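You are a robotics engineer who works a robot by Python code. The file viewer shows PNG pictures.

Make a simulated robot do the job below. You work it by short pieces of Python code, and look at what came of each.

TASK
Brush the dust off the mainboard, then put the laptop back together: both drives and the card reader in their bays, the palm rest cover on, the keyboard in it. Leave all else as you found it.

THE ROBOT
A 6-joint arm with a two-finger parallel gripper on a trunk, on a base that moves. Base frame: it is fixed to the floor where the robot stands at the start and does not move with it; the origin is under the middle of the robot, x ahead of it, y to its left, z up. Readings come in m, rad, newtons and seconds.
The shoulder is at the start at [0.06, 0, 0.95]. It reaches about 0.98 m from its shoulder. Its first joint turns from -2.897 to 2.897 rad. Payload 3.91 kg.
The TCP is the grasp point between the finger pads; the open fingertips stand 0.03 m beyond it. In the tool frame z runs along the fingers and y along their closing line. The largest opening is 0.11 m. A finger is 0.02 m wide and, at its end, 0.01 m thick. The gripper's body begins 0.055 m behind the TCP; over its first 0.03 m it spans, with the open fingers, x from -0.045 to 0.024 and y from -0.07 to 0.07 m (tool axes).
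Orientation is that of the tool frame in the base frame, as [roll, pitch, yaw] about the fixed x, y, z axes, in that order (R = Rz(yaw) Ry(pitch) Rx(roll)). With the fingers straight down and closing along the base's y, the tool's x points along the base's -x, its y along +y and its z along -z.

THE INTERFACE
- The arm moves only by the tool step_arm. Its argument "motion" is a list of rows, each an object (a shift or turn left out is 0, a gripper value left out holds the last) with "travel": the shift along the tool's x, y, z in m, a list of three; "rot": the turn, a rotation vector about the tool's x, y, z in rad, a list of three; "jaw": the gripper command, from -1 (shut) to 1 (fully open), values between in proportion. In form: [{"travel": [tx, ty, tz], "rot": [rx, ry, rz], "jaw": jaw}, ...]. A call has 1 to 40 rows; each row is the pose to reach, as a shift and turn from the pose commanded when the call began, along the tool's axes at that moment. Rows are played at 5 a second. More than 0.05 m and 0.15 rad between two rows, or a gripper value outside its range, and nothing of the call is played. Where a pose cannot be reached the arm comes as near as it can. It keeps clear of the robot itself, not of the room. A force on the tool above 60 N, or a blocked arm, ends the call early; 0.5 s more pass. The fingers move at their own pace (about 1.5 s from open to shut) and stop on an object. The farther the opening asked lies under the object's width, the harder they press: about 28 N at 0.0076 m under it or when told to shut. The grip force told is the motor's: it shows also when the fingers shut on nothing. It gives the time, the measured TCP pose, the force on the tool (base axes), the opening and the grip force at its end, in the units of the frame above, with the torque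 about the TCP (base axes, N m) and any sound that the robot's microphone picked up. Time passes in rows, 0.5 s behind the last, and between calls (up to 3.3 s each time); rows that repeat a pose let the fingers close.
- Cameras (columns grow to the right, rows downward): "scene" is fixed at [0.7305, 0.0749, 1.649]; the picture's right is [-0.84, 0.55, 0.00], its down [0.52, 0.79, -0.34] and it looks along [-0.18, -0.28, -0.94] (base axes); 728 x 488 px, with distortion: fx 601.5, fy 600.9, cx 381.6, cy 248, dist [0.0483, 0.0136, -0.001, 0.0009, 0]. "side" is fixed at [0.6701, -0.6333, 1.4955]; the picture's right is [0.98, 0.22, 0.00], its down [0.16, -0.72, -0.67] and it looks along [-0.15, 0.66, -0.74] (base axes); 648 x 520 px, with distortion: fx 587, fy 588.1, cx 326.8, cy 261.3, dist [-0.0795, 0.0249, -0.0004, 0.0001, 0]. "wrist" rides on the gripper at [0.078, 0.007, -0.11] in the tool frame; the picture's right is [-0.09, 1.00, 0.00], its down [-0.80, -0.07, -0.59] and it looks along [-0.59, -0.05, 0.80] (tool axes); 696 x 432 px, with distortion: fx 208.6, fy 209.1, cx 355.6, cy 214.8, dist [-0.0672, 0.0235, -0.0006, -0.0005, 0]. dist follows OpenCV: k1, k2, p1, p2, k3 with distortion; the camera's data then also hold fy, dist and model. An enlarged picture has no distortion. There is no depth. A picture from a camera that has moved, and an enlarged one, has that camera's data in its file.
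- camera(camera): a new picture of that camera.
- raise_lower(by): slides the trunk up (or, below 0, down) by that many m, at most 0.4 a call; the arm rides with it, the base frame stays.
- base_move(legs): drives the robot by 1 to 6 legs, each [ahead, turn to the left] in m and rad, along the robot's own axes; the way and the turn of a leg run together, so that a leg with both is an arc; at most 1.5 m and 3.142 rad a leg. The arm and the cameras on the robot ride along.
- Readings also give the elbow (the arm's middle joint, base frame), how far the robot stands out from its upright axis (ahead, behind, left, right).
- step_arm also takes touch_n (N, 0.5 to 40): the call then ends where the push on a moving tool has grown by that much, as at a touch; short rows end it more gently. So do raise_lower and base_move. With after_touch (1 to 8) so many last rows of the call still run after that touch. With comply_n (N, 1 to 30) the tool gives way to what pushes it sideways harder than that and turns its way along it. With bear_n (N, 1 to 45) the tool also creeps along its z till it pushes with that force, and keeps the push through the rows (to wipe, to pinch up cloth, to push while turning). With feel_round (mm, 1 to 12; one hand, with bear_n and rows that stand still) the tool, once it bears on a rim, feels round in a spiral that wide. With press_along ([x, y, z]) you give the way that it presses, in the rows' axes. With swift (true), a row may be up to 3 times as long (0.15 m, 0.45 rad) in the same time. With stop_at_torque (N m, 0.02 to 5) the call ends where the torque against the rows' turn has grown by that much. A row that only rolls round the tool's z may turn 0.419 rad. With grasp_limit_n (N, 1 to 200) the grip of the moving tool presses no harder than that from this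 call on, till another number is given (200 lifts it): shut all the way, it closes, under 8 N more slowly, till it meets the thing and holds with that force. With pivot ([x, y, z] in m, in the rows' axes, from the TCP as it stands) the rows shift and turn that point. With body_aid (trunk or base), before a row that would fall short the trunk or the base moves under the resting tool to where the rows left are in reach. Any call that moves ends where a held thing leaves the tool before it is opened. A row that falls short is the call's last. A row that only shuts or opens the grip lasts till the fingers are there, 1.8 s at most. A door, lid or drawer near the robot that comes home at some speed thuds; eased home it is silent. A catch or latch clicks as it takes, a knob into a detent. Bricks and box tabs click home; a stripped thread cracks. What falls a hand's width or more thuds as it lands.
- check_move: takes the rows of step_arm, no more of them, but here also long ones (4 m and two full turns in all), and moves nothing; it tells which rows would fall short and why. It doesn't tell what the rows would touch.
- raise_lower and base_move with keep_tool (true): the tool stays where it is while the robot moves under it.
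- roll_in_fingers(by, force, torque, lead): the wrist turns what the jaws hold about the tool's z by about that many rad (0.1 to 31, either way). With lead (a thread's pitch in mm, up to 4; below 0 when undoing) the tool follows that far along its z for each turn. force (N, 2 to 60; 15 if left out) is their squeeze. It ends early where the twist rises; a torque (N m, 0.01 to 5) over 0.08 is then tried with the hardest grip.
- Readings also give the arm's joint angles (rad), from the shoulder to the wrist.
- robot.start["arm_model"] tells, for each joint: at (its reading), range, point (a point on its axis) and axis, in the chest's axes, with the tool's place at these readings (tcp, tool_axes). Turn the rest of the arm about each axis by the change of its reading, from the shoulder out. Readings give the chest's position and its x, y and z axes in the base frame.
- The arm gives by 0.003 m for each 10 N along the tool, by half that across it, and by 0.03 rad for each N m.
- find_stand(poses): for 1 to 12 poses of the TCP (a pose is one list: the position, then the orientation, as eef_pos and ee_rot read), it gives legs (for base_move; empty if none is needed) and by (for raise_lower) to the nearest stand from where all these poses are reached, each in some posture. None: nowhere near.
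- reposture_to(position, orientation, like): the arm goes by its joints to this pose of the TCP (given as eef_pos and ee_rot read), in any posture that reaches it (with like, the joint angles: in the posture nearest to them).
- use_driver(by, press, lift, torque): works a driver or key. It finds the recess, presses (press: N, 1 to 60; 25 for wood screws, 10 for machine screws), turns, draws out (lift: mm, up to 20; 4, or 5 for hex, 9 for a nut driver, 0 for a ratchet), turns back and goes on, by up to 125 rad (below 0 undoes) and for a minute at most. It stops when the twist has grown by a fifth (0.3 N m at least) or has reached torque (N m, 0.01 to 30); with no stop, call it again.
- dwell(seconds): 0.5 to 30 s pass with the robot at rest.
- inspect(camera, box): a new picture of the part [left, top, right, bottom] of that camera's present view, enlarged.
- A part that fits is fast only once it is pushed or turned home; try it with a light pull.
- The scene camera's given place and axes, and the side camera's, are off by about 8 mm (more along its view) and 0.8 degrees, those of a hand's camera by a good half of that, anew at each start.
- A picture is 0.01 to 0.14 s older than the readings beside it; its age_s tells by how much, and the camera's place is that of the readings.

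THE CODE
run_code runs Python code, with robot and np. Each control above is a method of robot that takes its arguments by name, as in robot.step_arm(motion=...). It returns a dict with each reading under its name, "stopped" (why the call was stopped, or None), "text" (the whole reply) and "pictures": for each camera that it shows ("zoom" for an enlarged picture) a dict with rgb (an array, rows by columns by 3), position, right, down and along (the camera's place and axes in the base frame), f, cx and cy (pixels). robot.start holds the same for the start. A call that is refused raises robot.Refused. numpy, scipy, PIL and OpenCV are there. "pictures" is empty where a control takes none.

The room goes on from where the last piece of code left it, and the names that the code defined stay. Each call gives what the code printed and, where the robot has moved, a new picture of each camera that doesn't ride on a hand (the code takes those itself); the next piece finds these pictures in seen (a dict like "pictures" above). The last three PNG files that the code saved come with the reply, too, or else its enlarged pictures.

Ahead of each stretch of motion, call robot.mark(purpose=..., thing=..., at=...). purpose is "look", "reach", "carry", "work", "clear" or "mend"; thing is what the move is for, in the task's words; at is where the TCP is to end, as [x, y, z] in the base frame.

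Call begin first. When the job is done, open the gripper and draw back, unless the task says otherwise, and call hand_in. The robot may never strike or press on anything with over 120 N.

Request:
begin()

```text
The code runs in /workdir/runs/start0.
t: 0.0
eef_pos: [0.3172, -0.2922, 0.9598]
ee_rot: [3.141, 0.0, 3.141]
wrist_force: [0.2, -0.1, 0.9]
ft_torque: [0.0, 0.02, 0.0]
finger_gap: 0.11
grip_force: 0.1
joint angles: [0.848, 0.063, 0.0, 2.121, 0.0, 0.958, -0.848]
elbow: [0.1005, -0.0493, 1.3465]
trunk travel left (down, up): [-0.375, 0.235]
robot x, y, heading: [0.0004, -0.0019, 0.0]
stands out: [0.374, 0.26, 0.263, 0.361]
chest position: [0.0014, -0.0011, 0.9504]
chest axes: [[1.0, 0.0001, 0.0], [-0.0001, 1.0, 0.0], [0.0, 0.0, 1.0]]
at 0 s; pictures: scene, side
```

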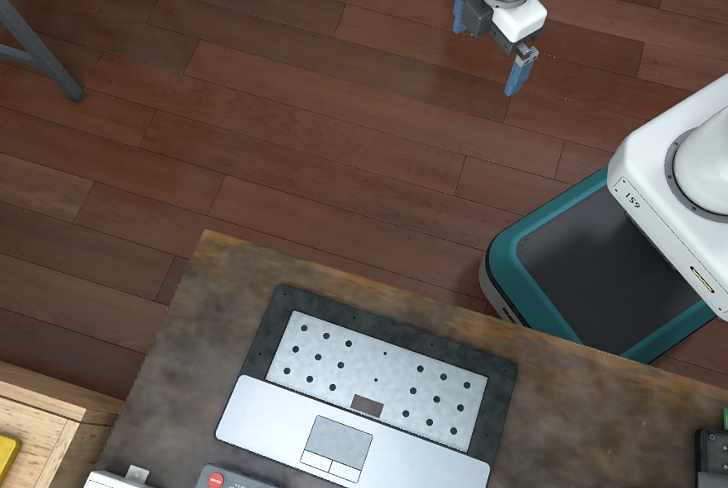

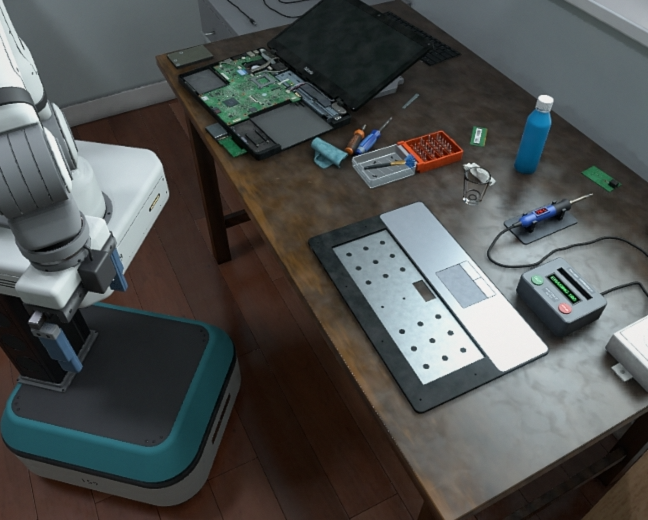

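```python
import json
s=robot.start
for k,v in s.items():
    if k not in('pictures','text'): print(k,v)
for k,p in s['pictures'].items():
    print(k,{a:b for a,b in p.items() if a!='rgb'})
r=robot.inspect(camera="side",box=[150,0,390,190])
print(r['text'])
print({a:b for a,b in r['pictures']['zoom'].items() if a!='rgb'}, r['pictures']['zoom']['rgb'].shape)
r=robot.inspect(camera="side",box=[290,70,530,250])
r=robot.inspect(camera="side",box=[280,180,580,420])
```

```text
stopped None
t 0.0
eef_pos [0.3172, -0.2922, 0.9598]
ee_rot [3.141, 0.0, 3.141]
wrist_force [0.2, -0.1, 0.9]
ft_torque [0.0, 0.02, 0.0]
finger_gap 0.11
grip_force 0.1
joint angles [0.848, 0.063, 0.0, 2.121, 0.0, 0.958, -0.848]
elbow [0.1005, -0.0493, 1.3465]
trunk travel left (down, up) [-0.375, 0.235]
robot x, y, heading [0.0004, -0.0019, 0.0]
stands out [0.374, 0.26, 0.263, 0.361]
chest position [0.0014, -0.0011, 0.9504]
chest axes [[1.0, 0.0001, 0.0], [-0.0001, 1.0, 0.0], [0.0, 0.0, 1.0]]
arm_model {'at': [0.84858, 0.06336, 0.0, 2.12058, -0.00017, 0.95784, -0.8484], 'range': [[-2.86234, 2.86234], [-1.46608, 2.05949], [0.0, 0.0], [0.03491, 2.56563], [-2.86234, 2.86234], [-2.00713, 2.00713], [-3.00197, 3.00197]], 'point': [[0.06, 0.0, -0.1598], [0.06, 0.0, 0.0002], [0.065, -0.0057, 0.1199], [0.1016, -0.0473, 0.397], [0.18, -0.1363, 0.3598], [0.3161, -0.2907, 0.215], [0.3161, -0.2907, 0.145]], 'axis': [[0.0, 0.0, -1.0], [0.7503, 0.6611, 0.0], [0.0, 0.0, 0.0], [0.7503, 0.6611, 0.0], [0.5407, -0.6137, -0.5753], [0.7503, 0.6611, -0.0001], [-0.0001, 0.0, -1.0]], 'slides': [False, False, False, False, False, False, False], 'tcp': [0.3161, -0.2907, 0.01], 'tool_axes': [[-1.0, 0.0001, 0.0001], [0.0001, 1.0, 0.0], [-0.0001, 0.0, -1.0]]}
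scene {'position': array([0.7305, 0.0749, 1.649 ]), 'right': array([-0.8366,  0.5478,  0.    ]), 'down': array([ 0.5156,  0.7875, -0.3376]), 'along': array([-0.185 , -0.2825, -0.9413]), 'f': 601.5, 'cx': 381.6, 'cy': 248.0, 'fy': 600.9, 'dist': array([ 0.0483,  0.0136, -0.001 ,  0.0009,  0.    ]), 'model': 'radial', 'age_s': 0.052}
wrist {'position': array([ 0.239 , -0.2853,  1.0689]), 'right': array([ 0.088 ,  0.9961, -0.0017]), 'down': array([ 0.8012, -0.0696,  0.5944]), 'along': array([ 0.592 , -0.0537, -0.8042]), 'f': 208.6, 'cx': 355.6, 'cy': 214.8, 'fy': 209.1, 'dist': array([-0.0672,  0.0235, -0.0006, -0.0005,  0.    ]), 'model': 'radial', 'age_s': 0.026}
side {'position': array([ 0.6701, -0.6333,  1.4955]), 'right': array([0.9763, 0.2163, 0.    ]), 'down': array([ 0.1596, -0.7204, -0.6749]), 'along': array([-0.146 ,  0.6589, -0.7379]), 'f': 587.0, 'cx': 326.8, 'cy': 261.3, 'fy': 588.1, 'dist': array([-0.0795,  0.0249, -0.0004,  0.0001,  0.    ]), 'model': 'radial', 'age_s': 0.087}
2.65 times; it has an f, cx and cy of its own
{'position': array([ 0.6701, -0.6333,  1.4955]), 'right': array([0.9763, 0.2163, 0.    ]), 'down': array([ 0.1596, -0.7204, -0.6749]), 'along': array([-0.146 ,  0.6589, -0.7379]), 'f': 1553.6, 'cx': 478.0, 'cy': 706.6, 'age_s': 0.087} (520, 648, 3)
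at 0 s; pictures: 002_zoom.png, 003_zoom.png, 004_zoom.png
```

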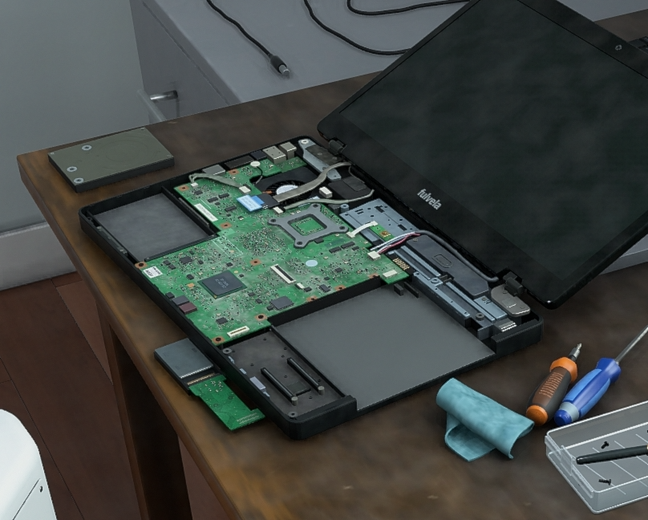

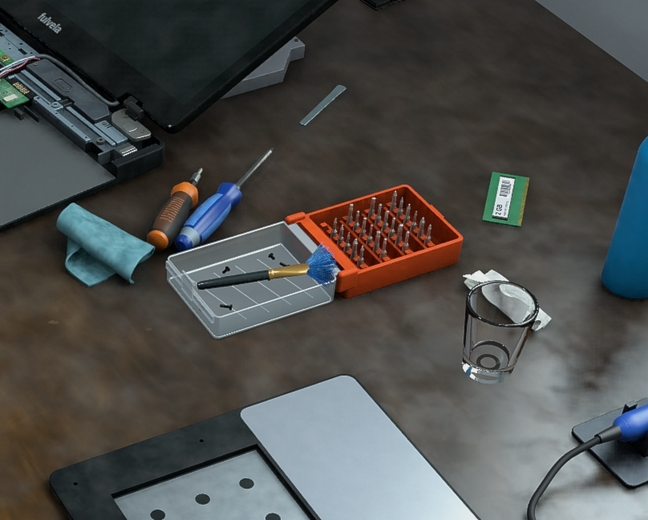

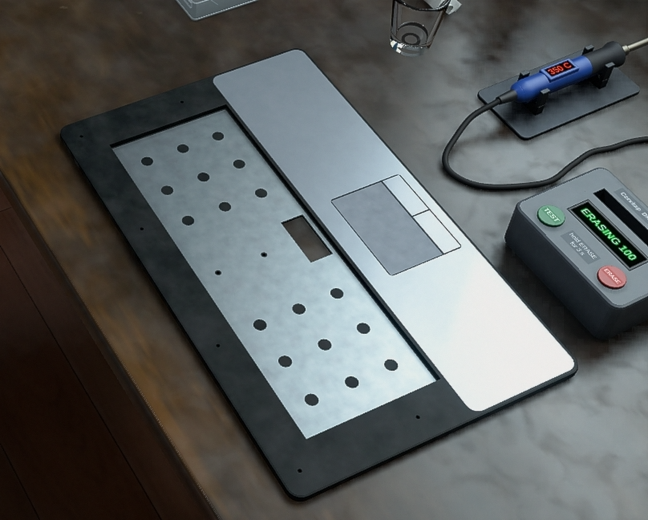

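```python
r=robot.inspect(camera="side",box=[155,30,275,126])
r=robot.inspect(camera="side",box=[190,85,310,181])
r=robot.inspect(camera="side",box=[345,0,475,115])
```

```text
at 0 s; pictures: 005_zoom.png, 006_zoom.png, 007_zoom.png
```

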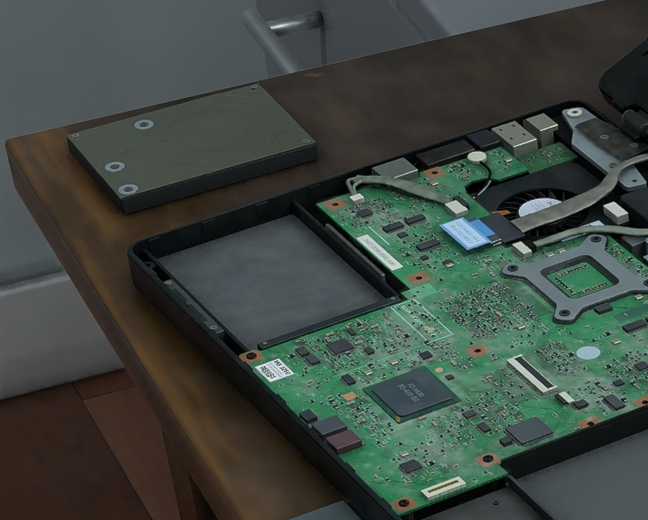

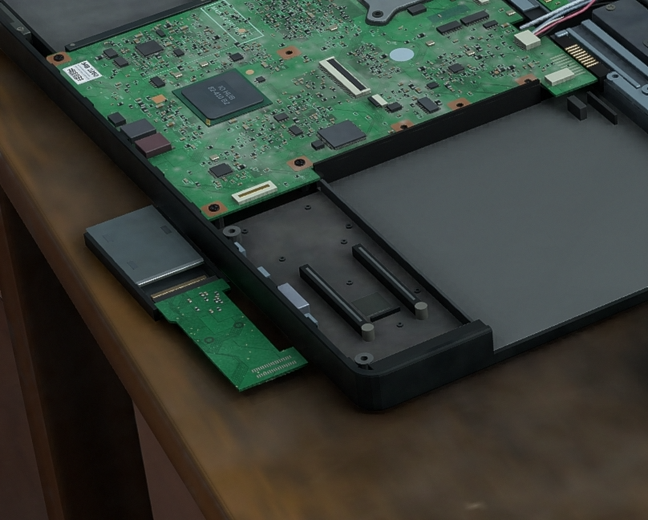

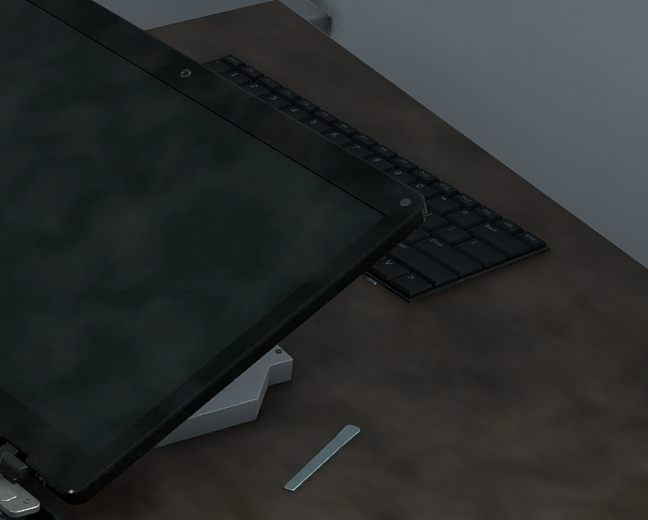

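```python
from PIL import Image
import cv2
def save(p,name):
    Image.fromarray(p['rgb']).save(name)
r=robot.inspect(camera="side",box=[200,40,310,128]); save(r['pictures']['zoom'],'a.png')
r=robot.inspect(camera="side",box=[340,120,450,208]); save(r['pictures']['zoom'],'b.png')
r=robot.camera(camera="wrist"); save(r['pictures']['wrist'],'c.png')
print(r['text'])
```

```text
taken
at 0 s; pictures: a.png, b.png, c.png
```

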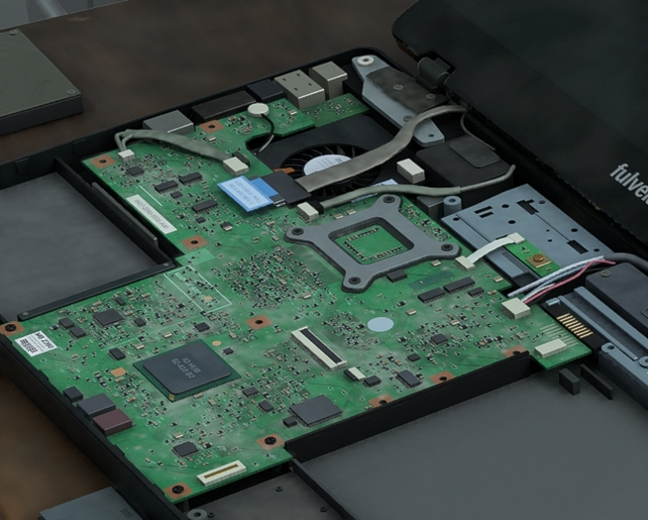

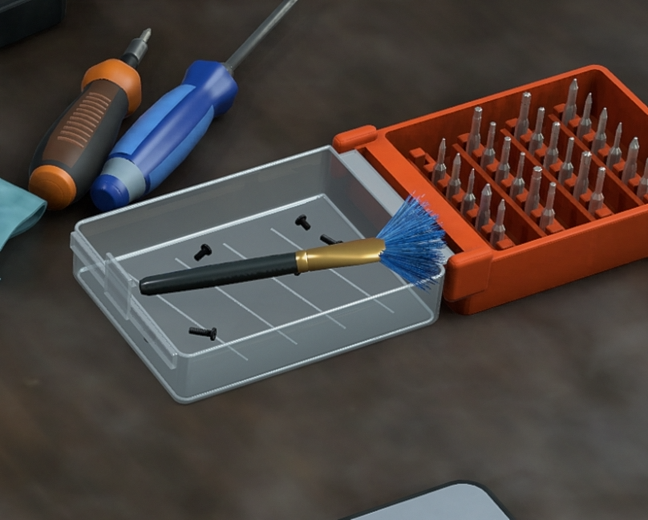

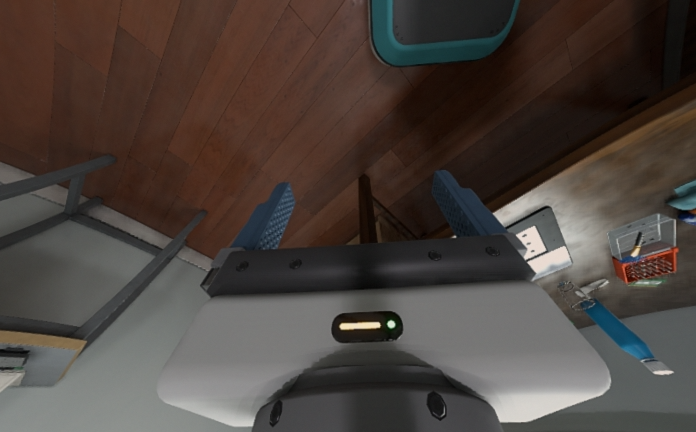

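```python
from scipy.spatial.transform import Rotation as Rot
from scipy.optimize import least_squares
np.set_printoptions(precision=4,suppress=True,linewidth=150)
def Rc(p): return np.array([p['right'],p['down'],p['along']],float).T
def Kc(p): return np.array([[p['f'],0,p['cx']],[0,p.get('fy',p['f']),p['cy']],[0,0,1.]])
def Dc(p): return np.array(p['dist'],float) if p.get('dist') is not None else np.zeros(5)
def ray(p,u,v):
    n=cv2.undistortPointsIter(np.array([[[u,v]]],float),Kc(p),Dc(p),None,None,(cv2.TERM_CRITERIA_COUNT|cv2.TERM_CRITERIA_EPS,100,1e-9))[0,0]
    d=Rc(p)@np.array([n[0],n[1],1.]); return d/np.linalg.norm(d)
def onz(p,u,v,z):
    d=ray(p,u,v); o=np.array(p['position'],float); return o+d*(z-o[2])/d[2]
def proj(p,X):
    X=np.atleast_2d(np.array(X,float)); c=(X-np.array(p['position']))@Rc(p)
    uv,_=cv2.projectPoints(c.reshape(-1,1,3),np.zeros(3),np.zeros(3),Kc(p),Dc(p)); return uv.reshape(-1,2)
def tri(obs):
    A=np.zeros((3,3));b=np.zeros(3)
    for p,u,v in obs:
        d=ray(p,u,v);M=np.eye(3)-np.outer(d,d);A+=M;b+=M@np.array(p['position'])
    X=np.linalg.solve(A,b)
    e=[np.linalg.norm((np.eye(3)-np.outer(ray(p,u,v),ray(p,u,v)))@(X-p['position'])) for p,u,v in obs]
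    return X,np.array(e)
def zoom(cam,box,name=None):
    p=robot.inspect(camera=cam,box=[int(x) for x in box])['pictures']['zoom']
    if name: save(p,name)
    return p
Z={}
Z['sc_pr']=zoom('scene',[205,268,535,488],'a.png')
Z['si_pr']=zoom('side',[290,180,580,420],'b.png')
Z['wr0']=zoom('wrist',[480,170,696,320],'c.png')
for k in Z: print(k,Z[k]['f'],Z[k]['rgb'].shape)
```

```text
sc_pr 1331.6 (485, 728, 3)
si_pr 1249.8 (520, 648, 3)
wr0 575.3 (434, 696, 3)
at 0 s; pictures: a.png, b.png, c.png
```

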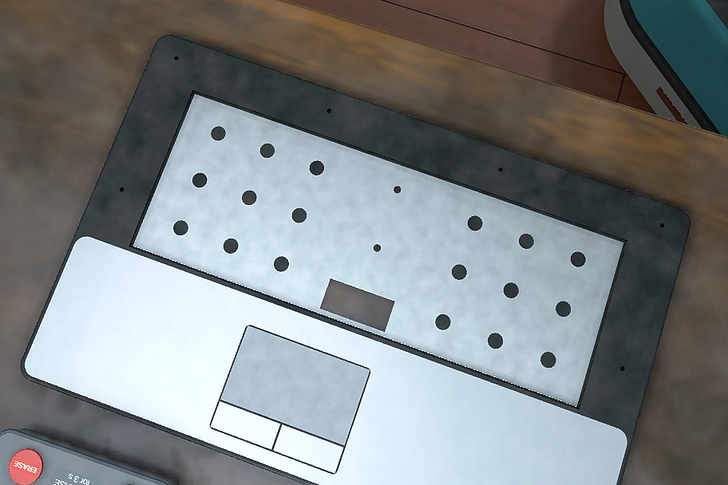

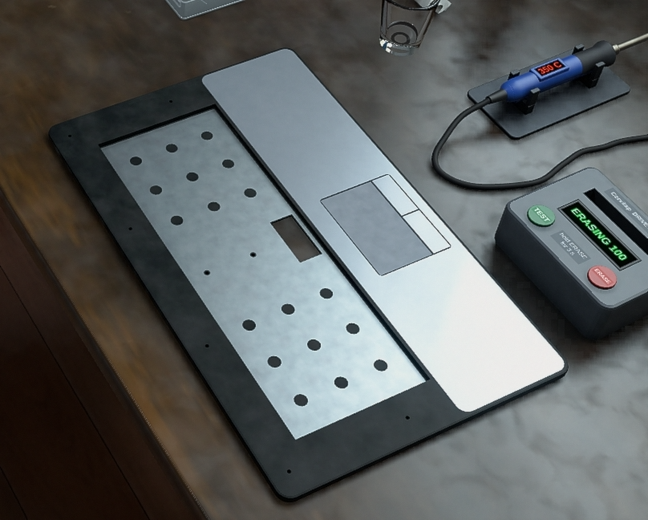

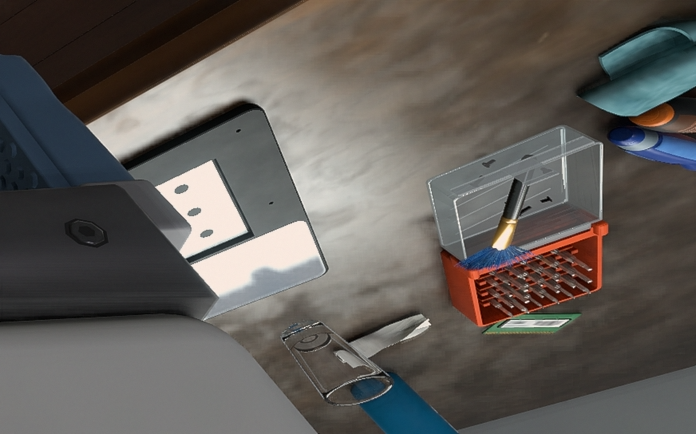

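```python
def blob(p,u,v,r=10,dark=True):
    g=p['rgb'].astype(float).mean(2); u0,v0=int(round(u)),int(round(v))
    w=g[v0-r:v0+r+1,u0-r:u0+r+1]
    if not dark: w=-w
    bg=np.median(np.r_[w[0],w[-1],w[:,0],w[:,-1]]); lo=w.min()
    m=np.clip((bg-w)/(bg-lo)-0.35,0,0.3)
    yy,xx=np.mgrid[-r:r+1,-r:r+1]
    return u0+(m*xx).sum()/m.sum(), v0+(m*yy).sum()/m.sum()
sc=[(578,259),(563,309),(548,360),(526,241),(511,290),(495,341),(475,223),(459,272),(443,322),(397,189),(377,248),(317,168),(299,215),(281,264),(267,151),(249,198),(231,246),(218,133),(200,180),(181,228)]
si=[(136,161),(172,148),(207,135),(155,190),(192,177),(228,163),(177,220),(214,206),(250,193),(207,273),(253,254),(249,325),(288,309),(327,293),(274,361),(314,345),(352,328),(301,400),(341,383),(380,365)]
scb=[blob(Z['sc_pr'],*a) for a in sc]; sib=[blob(Z['si_pr'],*a) for a in si]
H=[]
for a,b in zip(scb,sib):
    X,e=tri([(Z['sc_pr'],*a),(Z['si_pr'],*b)]); H.append(X); print(X,e)
H=np.array(H)
for n,a,b in [('h1',(662,225),(69,135)),('h2',(500,170),(130,228)),('h3',(329,111),(207,346)),('h4',(176,58),(289,471)),('h5',(122,189),(408,418)),('h6',(622,368),(171,101))]:
    print(n,*tri([(Z['sc_pr'],*a),(Z['si_pr'],*b)]))
```

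```text
[0.5621 0.052  0.7541] [0.0049 0.0049]
[0.5884 0.0727 0.754 ] [0.0053 0.0053]
[0.6147 0.0933 0.7537] [0.0057 0.0057]
[0.5839 0.0238 0.7549] [0.005 0.005]
[0.6102 0.0443 0.7547] [0.0054 0.0054]
[0.6366 0.0649 0.7545] [0.0057 0.0057]
[ 0.6057 -0.0045  0.7557] [0.0051 0.0051]
[0.632  0.0161 0.7556] [0.0055 0.0055]
[0.6583 0.0366 0.7554] [0.0058 0.0058]
[ 0.6367 -0.0513  0.7569] [0.0052 0.0052]
[ 0.6685 -0.0263  0.7567] [0.0056 0.0056]
[ 0.6739 -0.0929  0.7583] [0.0054 0.0054]
[ 0.7001 -0.0724  0.7581] [0.0058 0.0058]
[ 0.7264 -0.0518  0.7579] [0.0061 0.0061]
[ 0.6956 -0.1208  0.7591] [0.0056 0.0056]
[ 0.7218 -0.1004  0.7589] [0.006 0.006]
[ 0.7479 -0.0798  0.7586] [0.0063 0.0063]
[ 0.7171 -0.1488  0.76  ] [0.0057 0.0057]
[ 0.7433 -0.1283  0.7598] [0.006 0.006]
[ 0.7695 -0.1078  0.7596] [0.0064 0.0064]
h1 [0.5034 0.0648 0.7579] [0.0045 0.0045]
h2 [ 0.5724 -0.0238  0.7599] [0.0048 0.0048]
h3 [ 0.647  -0.1202  0.7619] [0.0048 0.0048]
h4 [ 0.7148 -0.2081  0.7655] [0.0053 0.0053]
h5 [ 0.7894 -0.1499  0.7641] [0.0059 0.0059]
h6 [0.579  0.1234 0.7572] [0.0051 0.0051]
at 0 s; pictures: none, as the robot has not moved
```

```python
def ortho(p,z,x0,x1,y0,y1,res,O=np.zeros(2),th=0.0):
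    # picture: right = +a, up = +b, frame at O turned by th
    a=np.arange(x0,x1,res); b=np.arange(y1,y0,-res)
    A,B=np.meshgrid(a,b); c,s_=np.cos(th),np.sin(th)
    X=np.stack([O[0]+c*A-s_*B,O[1]+s_*A+c*B,np.full_like(A,z)],-1).reshape(-1,3)
    cc=(X-np.array(p['position']))@Rc(p)
    xn=cc[:,0]/cc[:,2]; yn=cc[:,1]/cc[:,2]; k1,k2,p1,p2,k3=Dc(p); r2=xn*xn+yn*yn
    f=1+k1*r2+k2*r2**2+k3*r2**3
    xd=xn*f+2*p1*xn*yn+p2*(r2+2*xn*xn); yd=yn*f+p1*(r2+2*yn*yn)+2*p2*xn*yn
    K=Kc(p); u=K[0,0]*xd+K[0,2]; v=K[1,1]*yd+K[1,2]; u[cc[:,2]<=0.01]=-10
    return cv2.remap(p['rgb'],u.reshape(A.shape).astype(np.float32),v.reshape(A.shape).astype(np.float32),cv2.INTER_CUBIC)
def grid(im,x0,x1,y0,y1,res,step,alpha=0.35):
    im=im.copy(); ov=im.copy()
    xs=np.arange(np.ceil(x0/step-1e-6)*step,x1,step); ys=np.arange(np.ceil(y0/step-1e-6)*step,y1,step)
    for x in xs: u=int(round((x-x0)/res)); cv2.line(ov,(u,0),(u,im.shape[0]),(255,255,0),1)
    for y in ys: v=int(round((y1-y)/res)); cv2.line(ov,(0,v),(im.shape[1],v),(255,255,0),1)
    im=cv2.addWeighted(ov,alpha,im,1-alpha,0)
    for x in xs: cv2.putText(im,'%g'%round(x*1000),(int((x-x0)/res)+2,11),cv2.FONT_HERSHEY_SIMPLEX,0.38,(255,255,0),1)
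    for y in ys: cv2.putText(im,'%g'%round(y*1000),(2,int((y1-y)/res)-2),cv2.FONT_HERSHEY_SIMPLEX,0.38,(255,255,0),1)
    return im
S0=robot.start['pictures']['side']; C0=robot.start['pictures']['scene']; W0=robot.start['pictures']['wrist']
b=(-0.3,1.3,-0.5,1.2,0.0016)
Image.fromarray(grid(ortho(S0,0.752,*b),*b,0.1)).save('a.png')
Image.fromarray(grid(ortho(C0,0.752,*b),*b,0.1)).save('b.png')
```

```text
at 0 s; pictures: a.png, b.png
```

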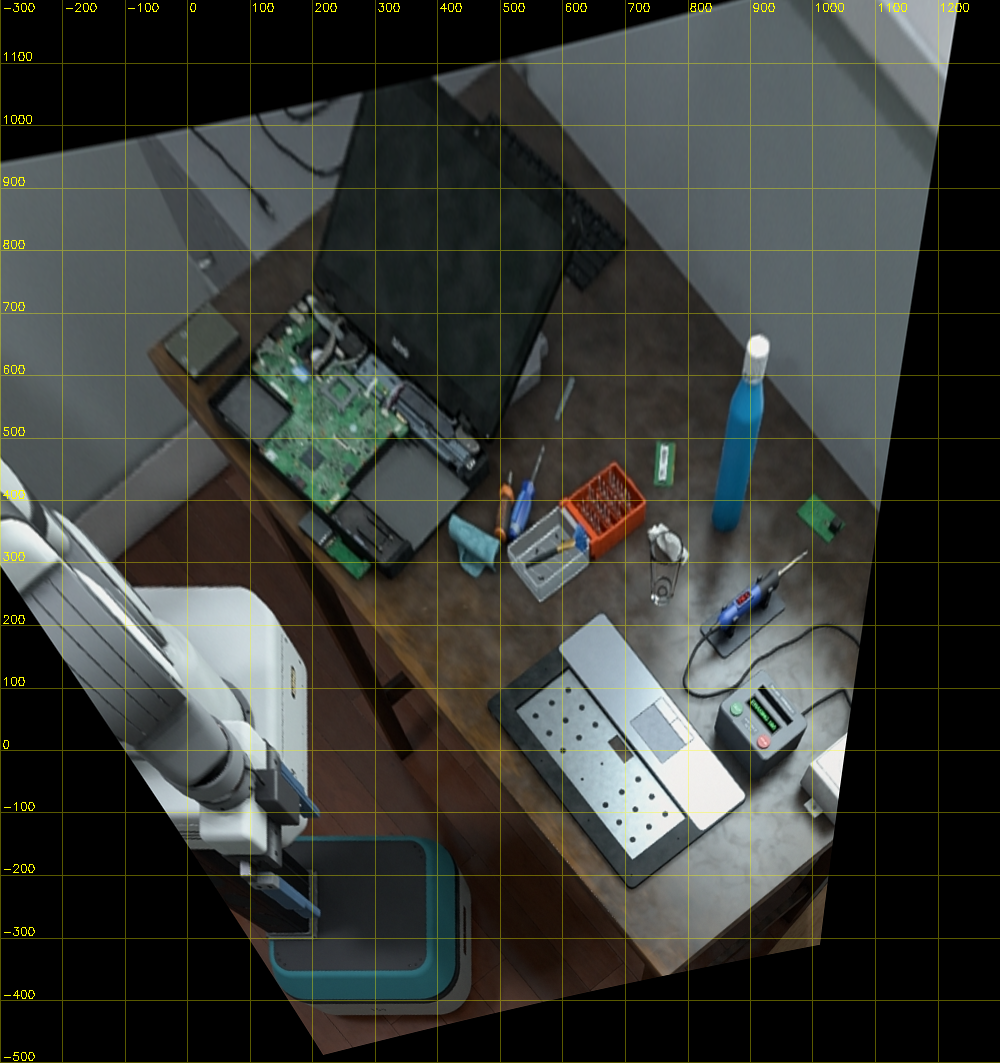

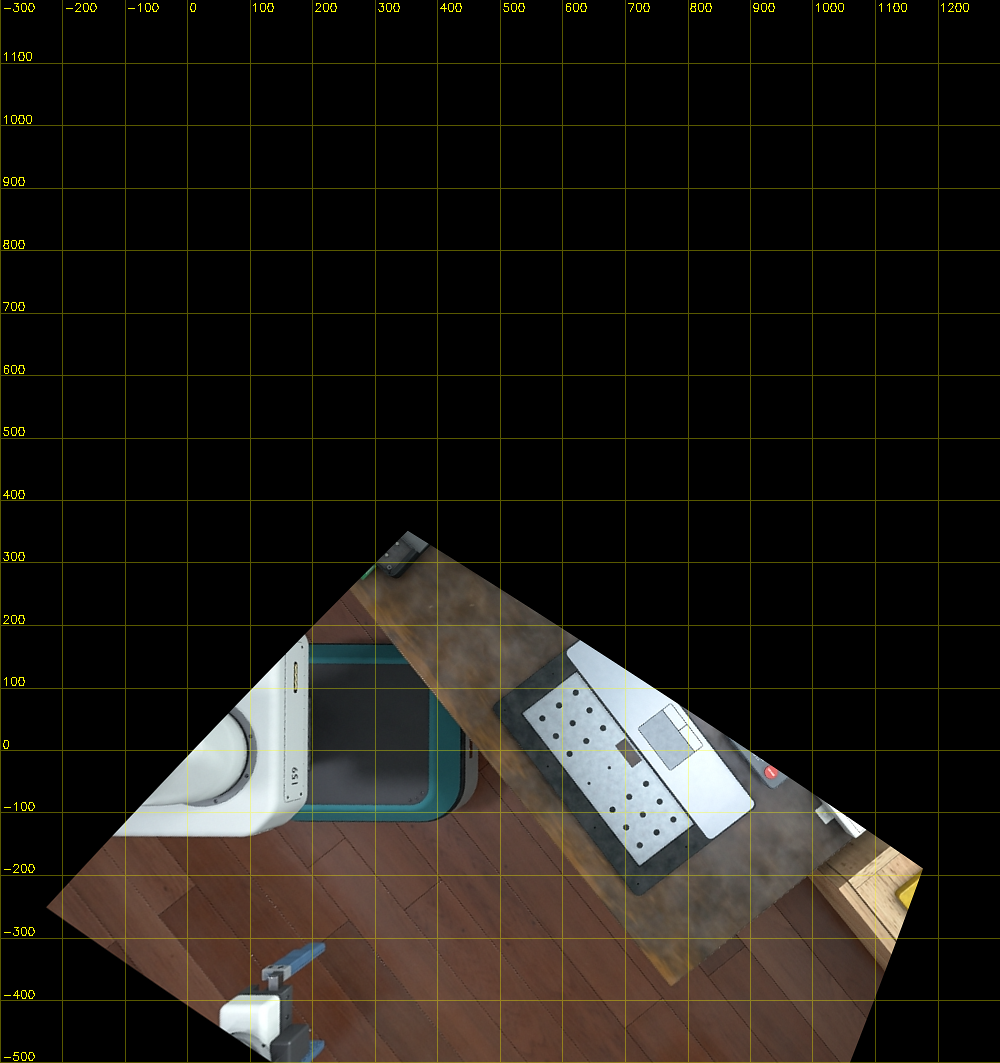

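```python
OD=np.array([-0.06,0.635]); THD=np.radians(-50.4)
def mosaic(ps,z,b,O,th):
    out=None
    for p in ps:
        im=ortho(p,z,*b,O,th)
        q=dict(p); q['rgb']=np.full(p['rgb'].shape,255,np.uint8); q['rgb'][:3]=0;q['rgb'][-3:]=0;q['rgb'][:,:3]=0;q['rgb'][:,-3:]=0
        m=ortho(q,z,*b,O,th)[...,0]>250
        if out is None: out=im
        else: out[m]=im[m]
    return out
tiles=[]
for x in (150,245,340):
    for y in (0,70,130):
        tiles.append(zoom('side',[x,y,x+110,y+88]))
T0=tiles
b=(-0.05,0.95,-0.05,0.8,0.0008)
Image.fromarray(grid(mosaic([S0]+tiles,0.752,b,OD,THD),*b,0.05,0.2)).save('a.png')
b=(0,0.62,-0.02,0.36,0.0005)
Image.fromarray(grid(mosaic([S0]+tiles,0.770,b,OD,THD),*b,0.02,0.2)).save('b.png')
```

```text
at 0 s; pictures: a.png, b.png
```

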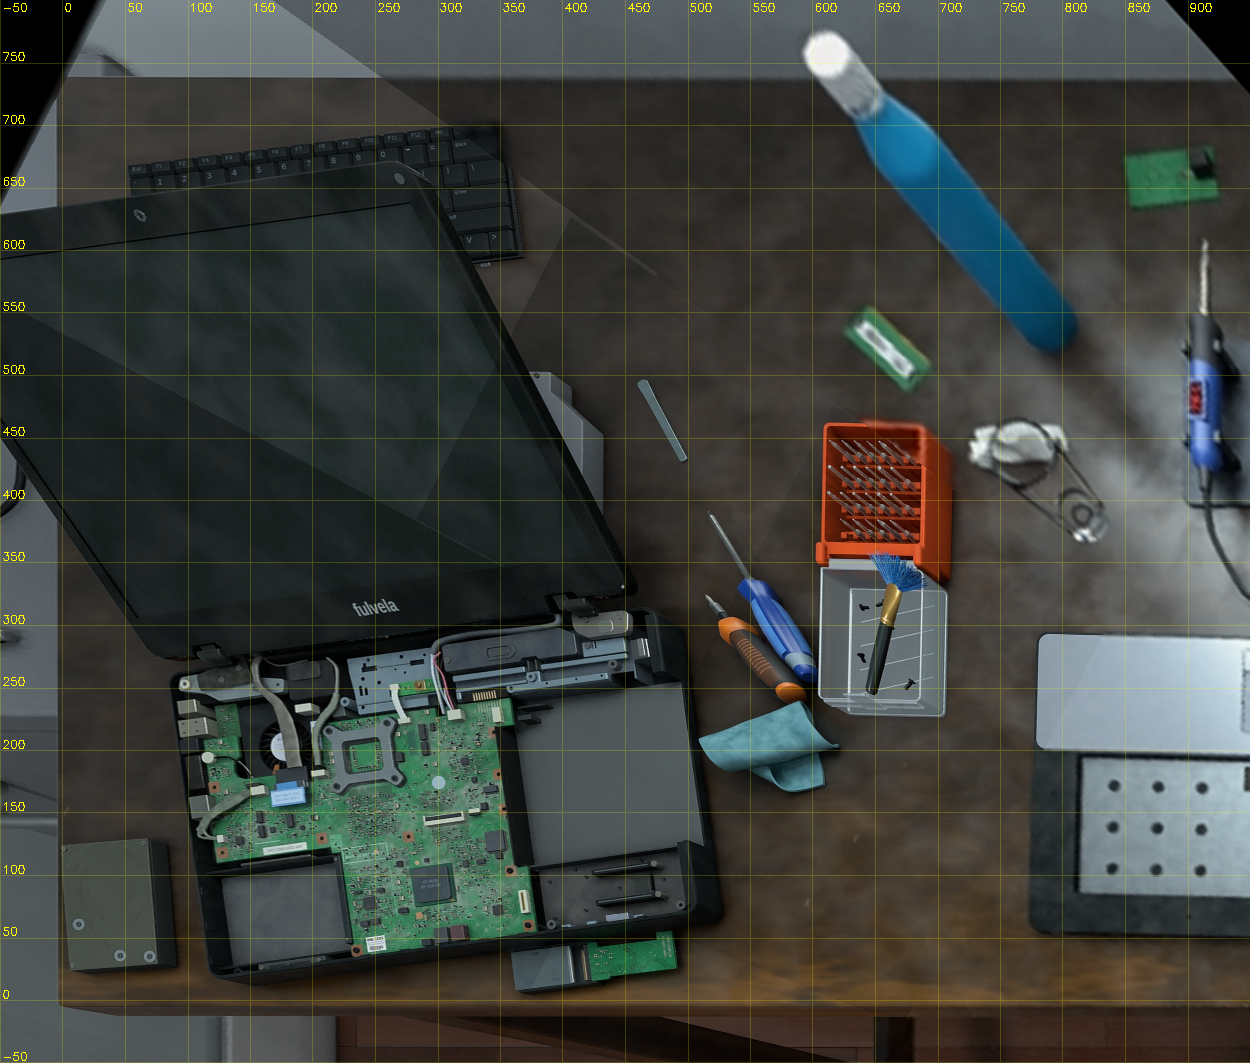

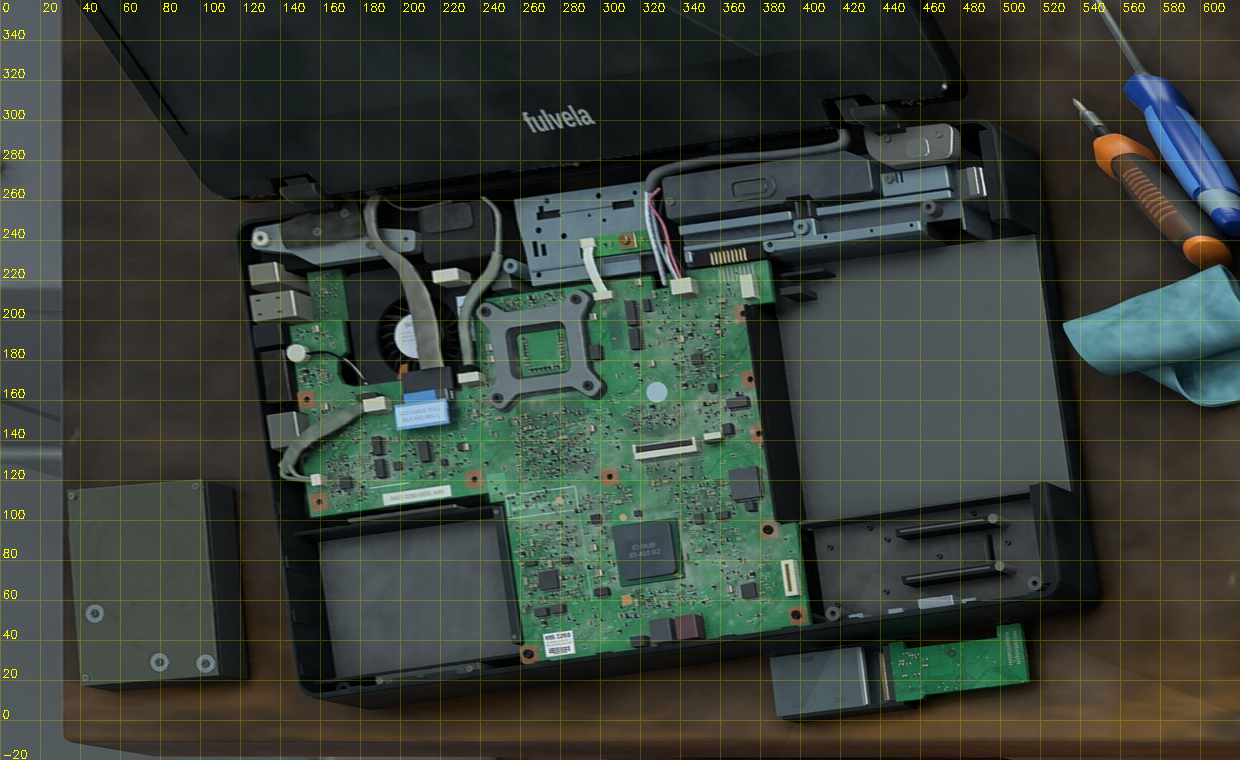

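```python
from scipy.spatial.transform import Slerp
from scipy.interpolate import CubicSpline, PchipInterpolator
RD=Rot.from_euler('z',THD).as_matrix(); OD3=np.array([OD[0],OD[1],0.])
def d2w(P): return np.array(P,float)@RD.T+OD3
def w2d(P): return (np.array(P,float)-OD3)@RD
R0=np.array([[0,-1,0],[-1,0,0],[0,0,-1.]]).T
def ori(yaw,tilt=0,side=0):
    return RD@Rot.from_euler('z',yaw,degrees=True).as_matrix()@Rot.from_euler('x',tilt,degrees=True).as_matrix()@Rot.from_euler('y',side,degrees=True).as_matrix()@R0
ST={'r':robot.start,'jaw':1.0}
def cur():
    r=ST['r']; return np.array(r['eef_pos']),Rot.from_euler('xyz',r['ee_rot']).as_matrix()
def show(r=None):
    r=r or ST['r']; p=np.array(r['eef_pos']); R=Rot.from_euler('xyz',r['ee_rot']).as_matrix()
    e=Rot.from_matrix(RD.T@R@R0.T).as_euler('ZXY',degrees=True)
    print('t',r['t'],'desk',w2d(p),'ori',np.round(e,2),'F(desk)',np.round(np.array(r['wrist_force'])@RD,1),'T',np.round(np.array(r['ft_torque'])@RD,2),'gap',r['finger_gap'],'grip',r['grip_force'],'stop:',r['stopped'],{k:r[k] for k in r if 'sound' in k or 'heard' in k})
def jawof(g): return float(np.clip(g/0.055-1,-1,1))
def path(wps,v=0.2,w=0.6,start=None,ease=True,jaw0=None,lin=False):
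    # wps: list of (desk pos, world R, jaw or None) -> list of world poses per row
    p0,Rr=start or cur()
    P=[p0]+[d2w(x[0]) for x in wps]; Rs=[Rr]+[x[1] for x in wps]
    J=[ST['jaw'] if jaw0 is None else jaw0]
    for x in wps: J.append(J[-1] if len(x)<3 or x[2] is None else x[2])
    rv=[Rot.from_matrix(Rs[i].T@Rs[i+1]).magnitude() for i in range(len(wps))]
    vs=v if hasattr(v,'__len__') else [v]*len(wps)
    dt=[max(np.linalg.norm(P[i+1]-P[i])/vs[i],rv[i]/w,0.05) for i in range(len(wps))]
    tt=np.r_[0,np.cumsum(dt)]
    PD=w2d(np.array(P))
    sp=(lambda t: np.stack([np.interp(t,tt,PD[:,k]) for k in range(3)],-1)) if (lin or len(P)==2) else PchipInterpolator(tt,PD)
    sl=Slerp(tt,Rot.from_matrix(np.array(Rs)))
    T=tt[-1]; ta=min(0.5,T) if ease else 0
    n=max(1,int(np.ceil((T+ta)/0.2)))
    while True:
        u=np.arange(1,n+1)/n*(T+ta)
        if ta>0: s_=np.where(u<ta,u*u/(2*ta),np.where(u>T,T-(T+ta-u)**2/(2*ta),u-ta/2))
        else: s_=u
        s_=np.clip(s_,0,T); s_[-1]=T
        pp=d2w(sp(s_)); rr=sl(s_)
        dp=np.linalg.norm(np.diff(np.vstack([p0,pp]),axis=0),axis=1)
        ra=Rot.from_matrix(np.concatenate([Rr[None],rr.as_matrix()])); dr=(ra[:-1].inv()*ra[1:]).magnitude()
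        if dp.max()<0.049 and dr.max()<0.14: break
        n+=1
    return [(pp[i],rr[i].as_matrix(),float(np.interp(s_[i],tt,J))) for i in range(n)]
def rows_of(poses,start=None):
    p0,Rr=start or cur()
    return [{'travel':[float(x) for x in Rr.T@(p-p0)],'rot':[float(x) for x in Rot.from_matrix(Rr.T@R).as_rotvec()],'jaw':j} for p,R,j in poses]
def play(poses,quiet=False,**kw):
    i=0
    while i<len(poses):
        n=len(poses)-i; n=n if n<=40 else (40 if n>=46 else n-6)
        ch=poses[i:i+n]; i+=n
        r=robot.step_arm(motion=rows_of(ch),**kw); ST['r']=r; ST['jaw']=ch[-1][2]
        if r['stopped']: break
    if not quiet: show()
    return r
def go(wps,v=0.2,w=0.6,ease=True,lin=False,hold=0,**kw):
    ps=path(wps,v,w,ease=ease,lin=lin); return play(ps+[ps[-1]]*hold,**kw)
def chk(wps,**kw):
    ps=path(wps,**kw); k=int(np.ceil(len(ps)/38)); ps=ps[::-1][::k][::-1]
    print(robot.check_move(motion=rows_of(ps))['text'])
def mark(purpose,thing,at): robot.mark(purpose=purpose,thing=thing,at=[float(x) for x in d2w(at)])
show()
# lid lean, from the side picture
zl=zoom('side',[255,0,455,160],'a.png'); Z['lid']=zl
Z['mb0']=zoom('side',[195,40,305,128]); Z['mb0b']=zoom('side',[196,42,304,128],'b.png')
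Z['si_br']=zoom('side',[340,120,450,208]); Z['wr0_br']=zoom('wrist',[590,200,696,290],'c.png')
```

```text
t 0.0 desk [ 0.9549 -0.3004  0.9598] ori [-39.63   0.     0.03] F(desk) [0.2 0.1 0.9] T [-0.02  0.01  0.  ] gap 0.11 grip 0.1 stop: None {}
at 0 s; pictures: a.png, b.png, c.png
```

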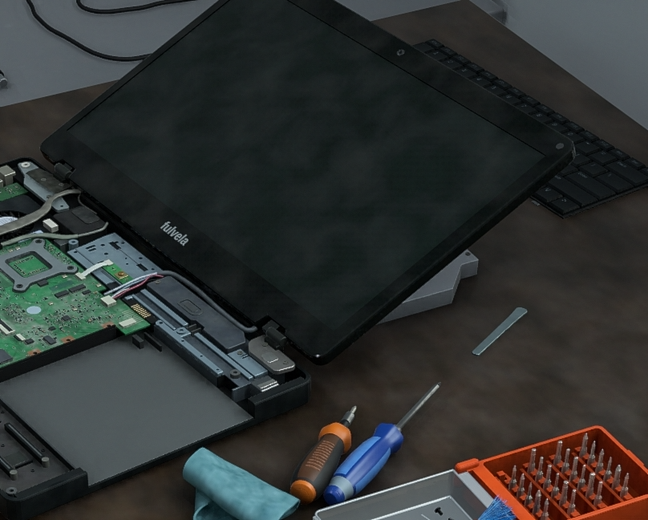

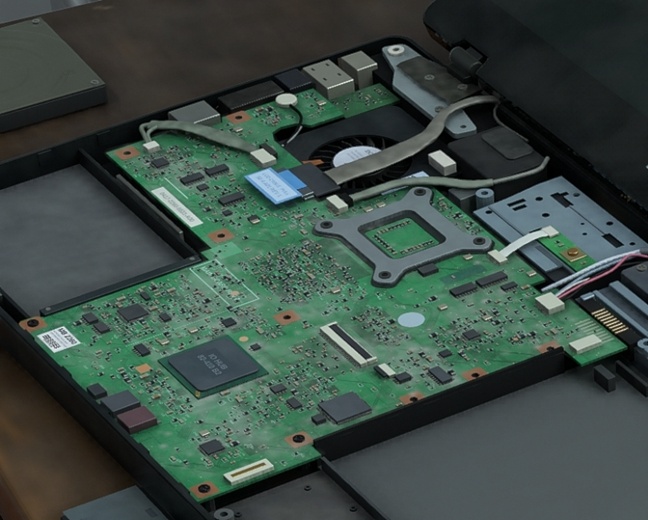

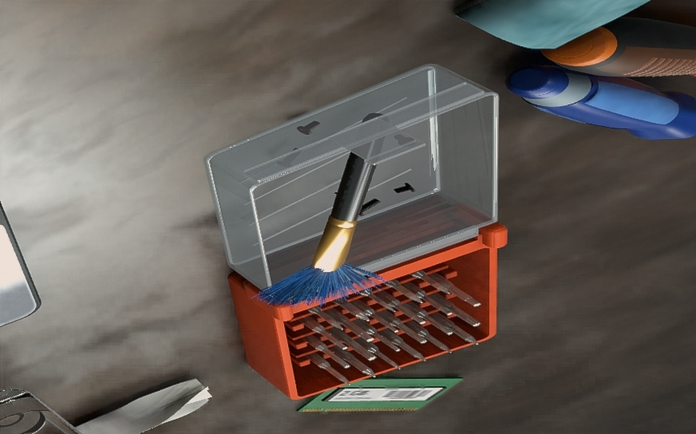

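```python
for n,a,b in [('fer0',(298,262),(343,221)),('fer1',(384,250),(326,267)),('end',(141,286),(373,115)),('tip',(443,240),(318,300)),('rimNL',(70,232),(498,93)),('rimFL',(332,146),(497,222))]:
    X,e=tri([(Z['si_br'],*a),(Z['wr0_br'],*b)]); print(n,w2d(X),e)
# lid: lower screen corners at equal height, upper right corner square to them
for z0 in (0.78,0.79,0.80):
    A=w2d(onz(zl,68,129,z0)); B=w2d(onz(zl,330,330,z0)); ex=(B-A)/np.linalg.norm(B-A)
    d=ray(zl,546,158)@RD; o=w2d(zl['position']); t=((B-o)@ex)/(d@ex); Cc=o+t*d
    d=ray(zl,574,148)@RD; B2=B+ex*0.018; t=((B2-o)@ex)/(d@ex); C2=o+t*d
    v=Cc-B; print(A,B,np.linalg.norm(B-A),Cc,np.linalg.norm(v),np.degrees(np.arcsin(v[2]/np.linalg.norm(v))),C2)
chk([((0.70,0.10,0.98),ori(-10,20),None),((0.68,0.22,0.86),ori(-8,35),None)])
```

```text
fer0 [0.685  0.2845 0.7694] [0.0053 0.0053]
fer1 [0.6957 0.3115 0.7723] [0.0053 0.0053]
end [0.6598 0.2389 0.757 ] [0.006 0.006]
tip [0.7037 0.3294 0.776 ] [0.0051 0.0051]
rimNL [0.6398 0.2216 0.7748] [0.0039 0.0039]
rimFL [0.6388 0.3264 0.7725] [0.0055 0.0055]
[0.1102 0.2872 0.78  ] [0.4618 0.3323 0.78  ] 0.3544288537932148 [0.4381 0.517  0.8523] 0.19976361888324362 21.22472109047265 [0.455  0.5272 0.865 ]
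[0.1288 0.2798 0.79  ] [0.4755 0.3242 0.79  ] 0.34947527093097563 [0.4522 0.5063 0.8613] 0.1969716745242883 21.224721090472677 [0.469  0.5162 0.874 ]
[0.1475 0.2723 0.8   ] [0.4892 0.3161 0.8   ] 0.34452168806873634 [0.4662 0.4956 0.8703] 0.19417973016533296 21.224721090472674 [0.4831 0.5052 0.883 ]
every row is in reach
at 0 s; pictures: scene, side
```

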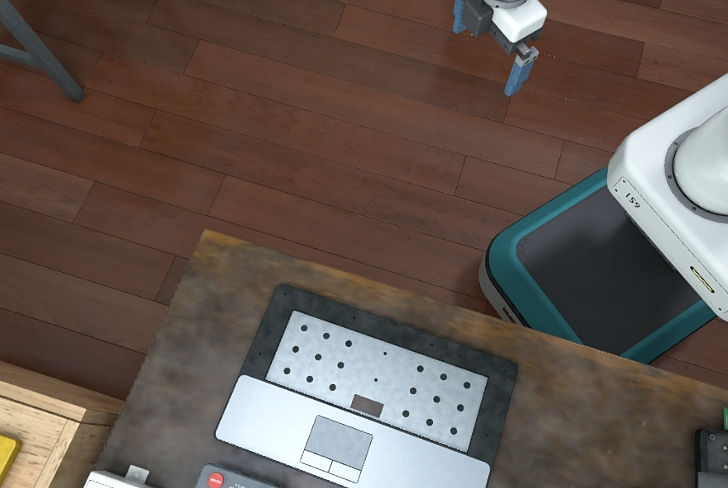

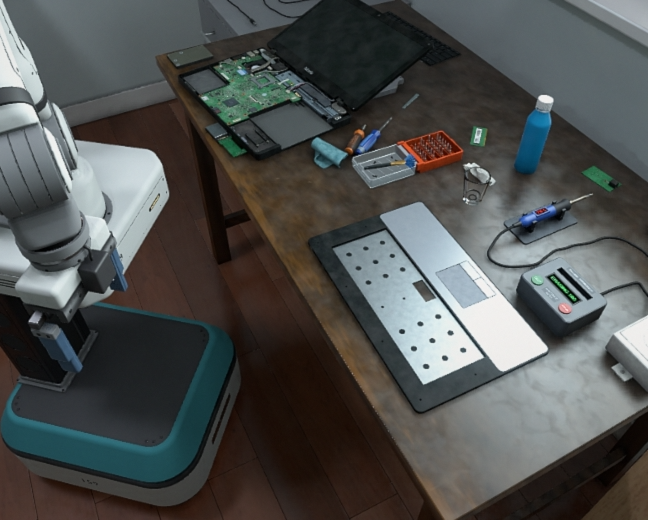

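```python
PIC={}
def shot(name,boxes=(),fn=None):
    p=robot.camera(camera='wrist')['pictures']['wrist']; p['tcp']=cur(); PIC[name]=p
    if fn: save(p,fn)
    return p
def wz(name,box,fn=None):
    p=zoom('wrist',box,fn); p['tcp']=cur(); PIC[name]=p; return p
mark('reach','brush',(0.672,0.262,0.785))
go([((0.76,-0.05,0.97),ori(-28,12),None),((0.63,0.15,0.93),ori(-20,25),None)],v=0.22)
shot('v1',fn='a.png')
```

```text
t 3.8 desk [0.628  0.1518 0.9301] ori [-20.03  24.87   0.03] F(desk) [ 0.1 -0.2  0.5] T [-0.03  0.01 -0.04] gap 0.11 grip 0.1 stop: None {}
at 4 s; pictures: scene, side, a.png
```

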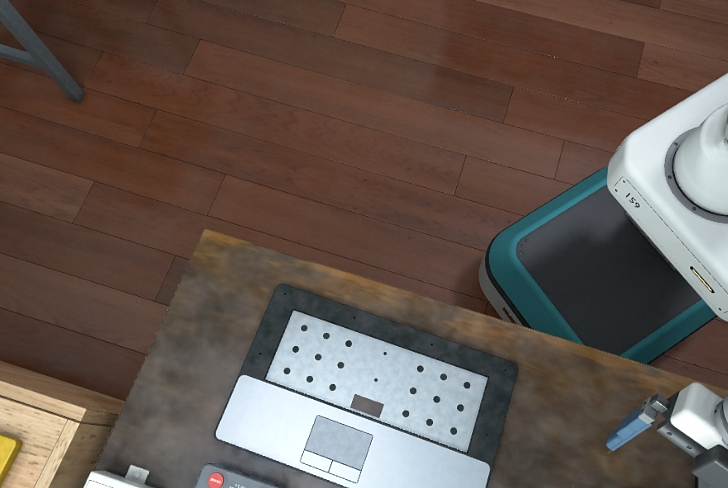

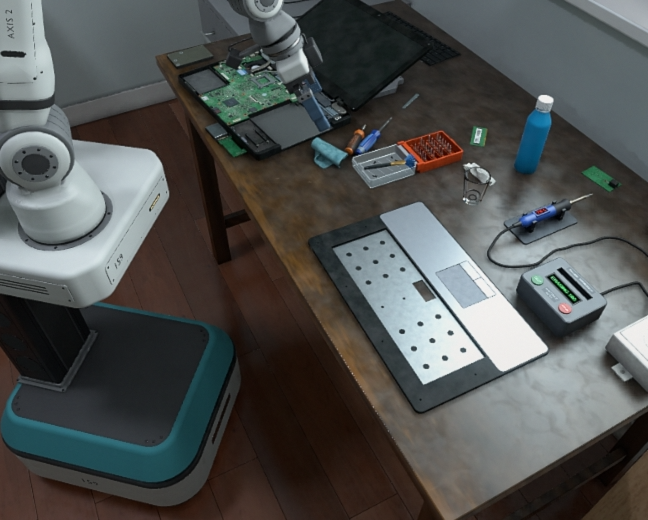

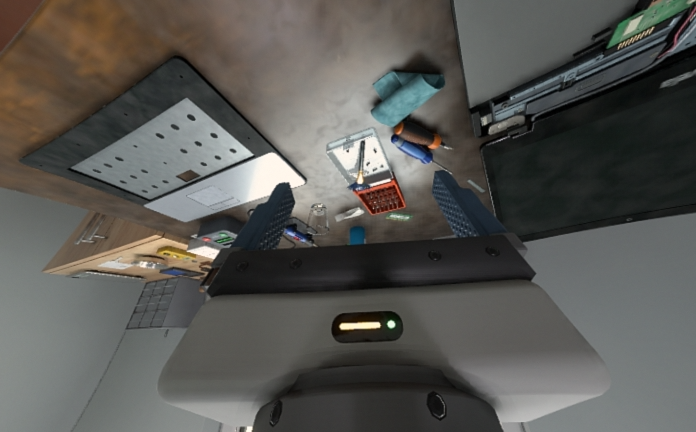

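```python
wz('v1_br',[305,120,425,195],'a.png')
wz('v1_pr',[10,45,310,230],'b.png')
wz('v1_lap',[440,0,696,160],'c.png')
Z['si_hand1']=zoom('side',[240,10,350,140]); Z['sc_hand1']=zoom('scene',[590,380,728,472])
print(ST['r']['joint angles'], ST['r']['chest position'])
```

```text
[-0.604, 0.124, 0.0, 2.199, -0.276, 0.41, 0.492] [0.0015, -0.0011, 0.9504]
at 4 s; pictures: a.png, b.png, c.png
```

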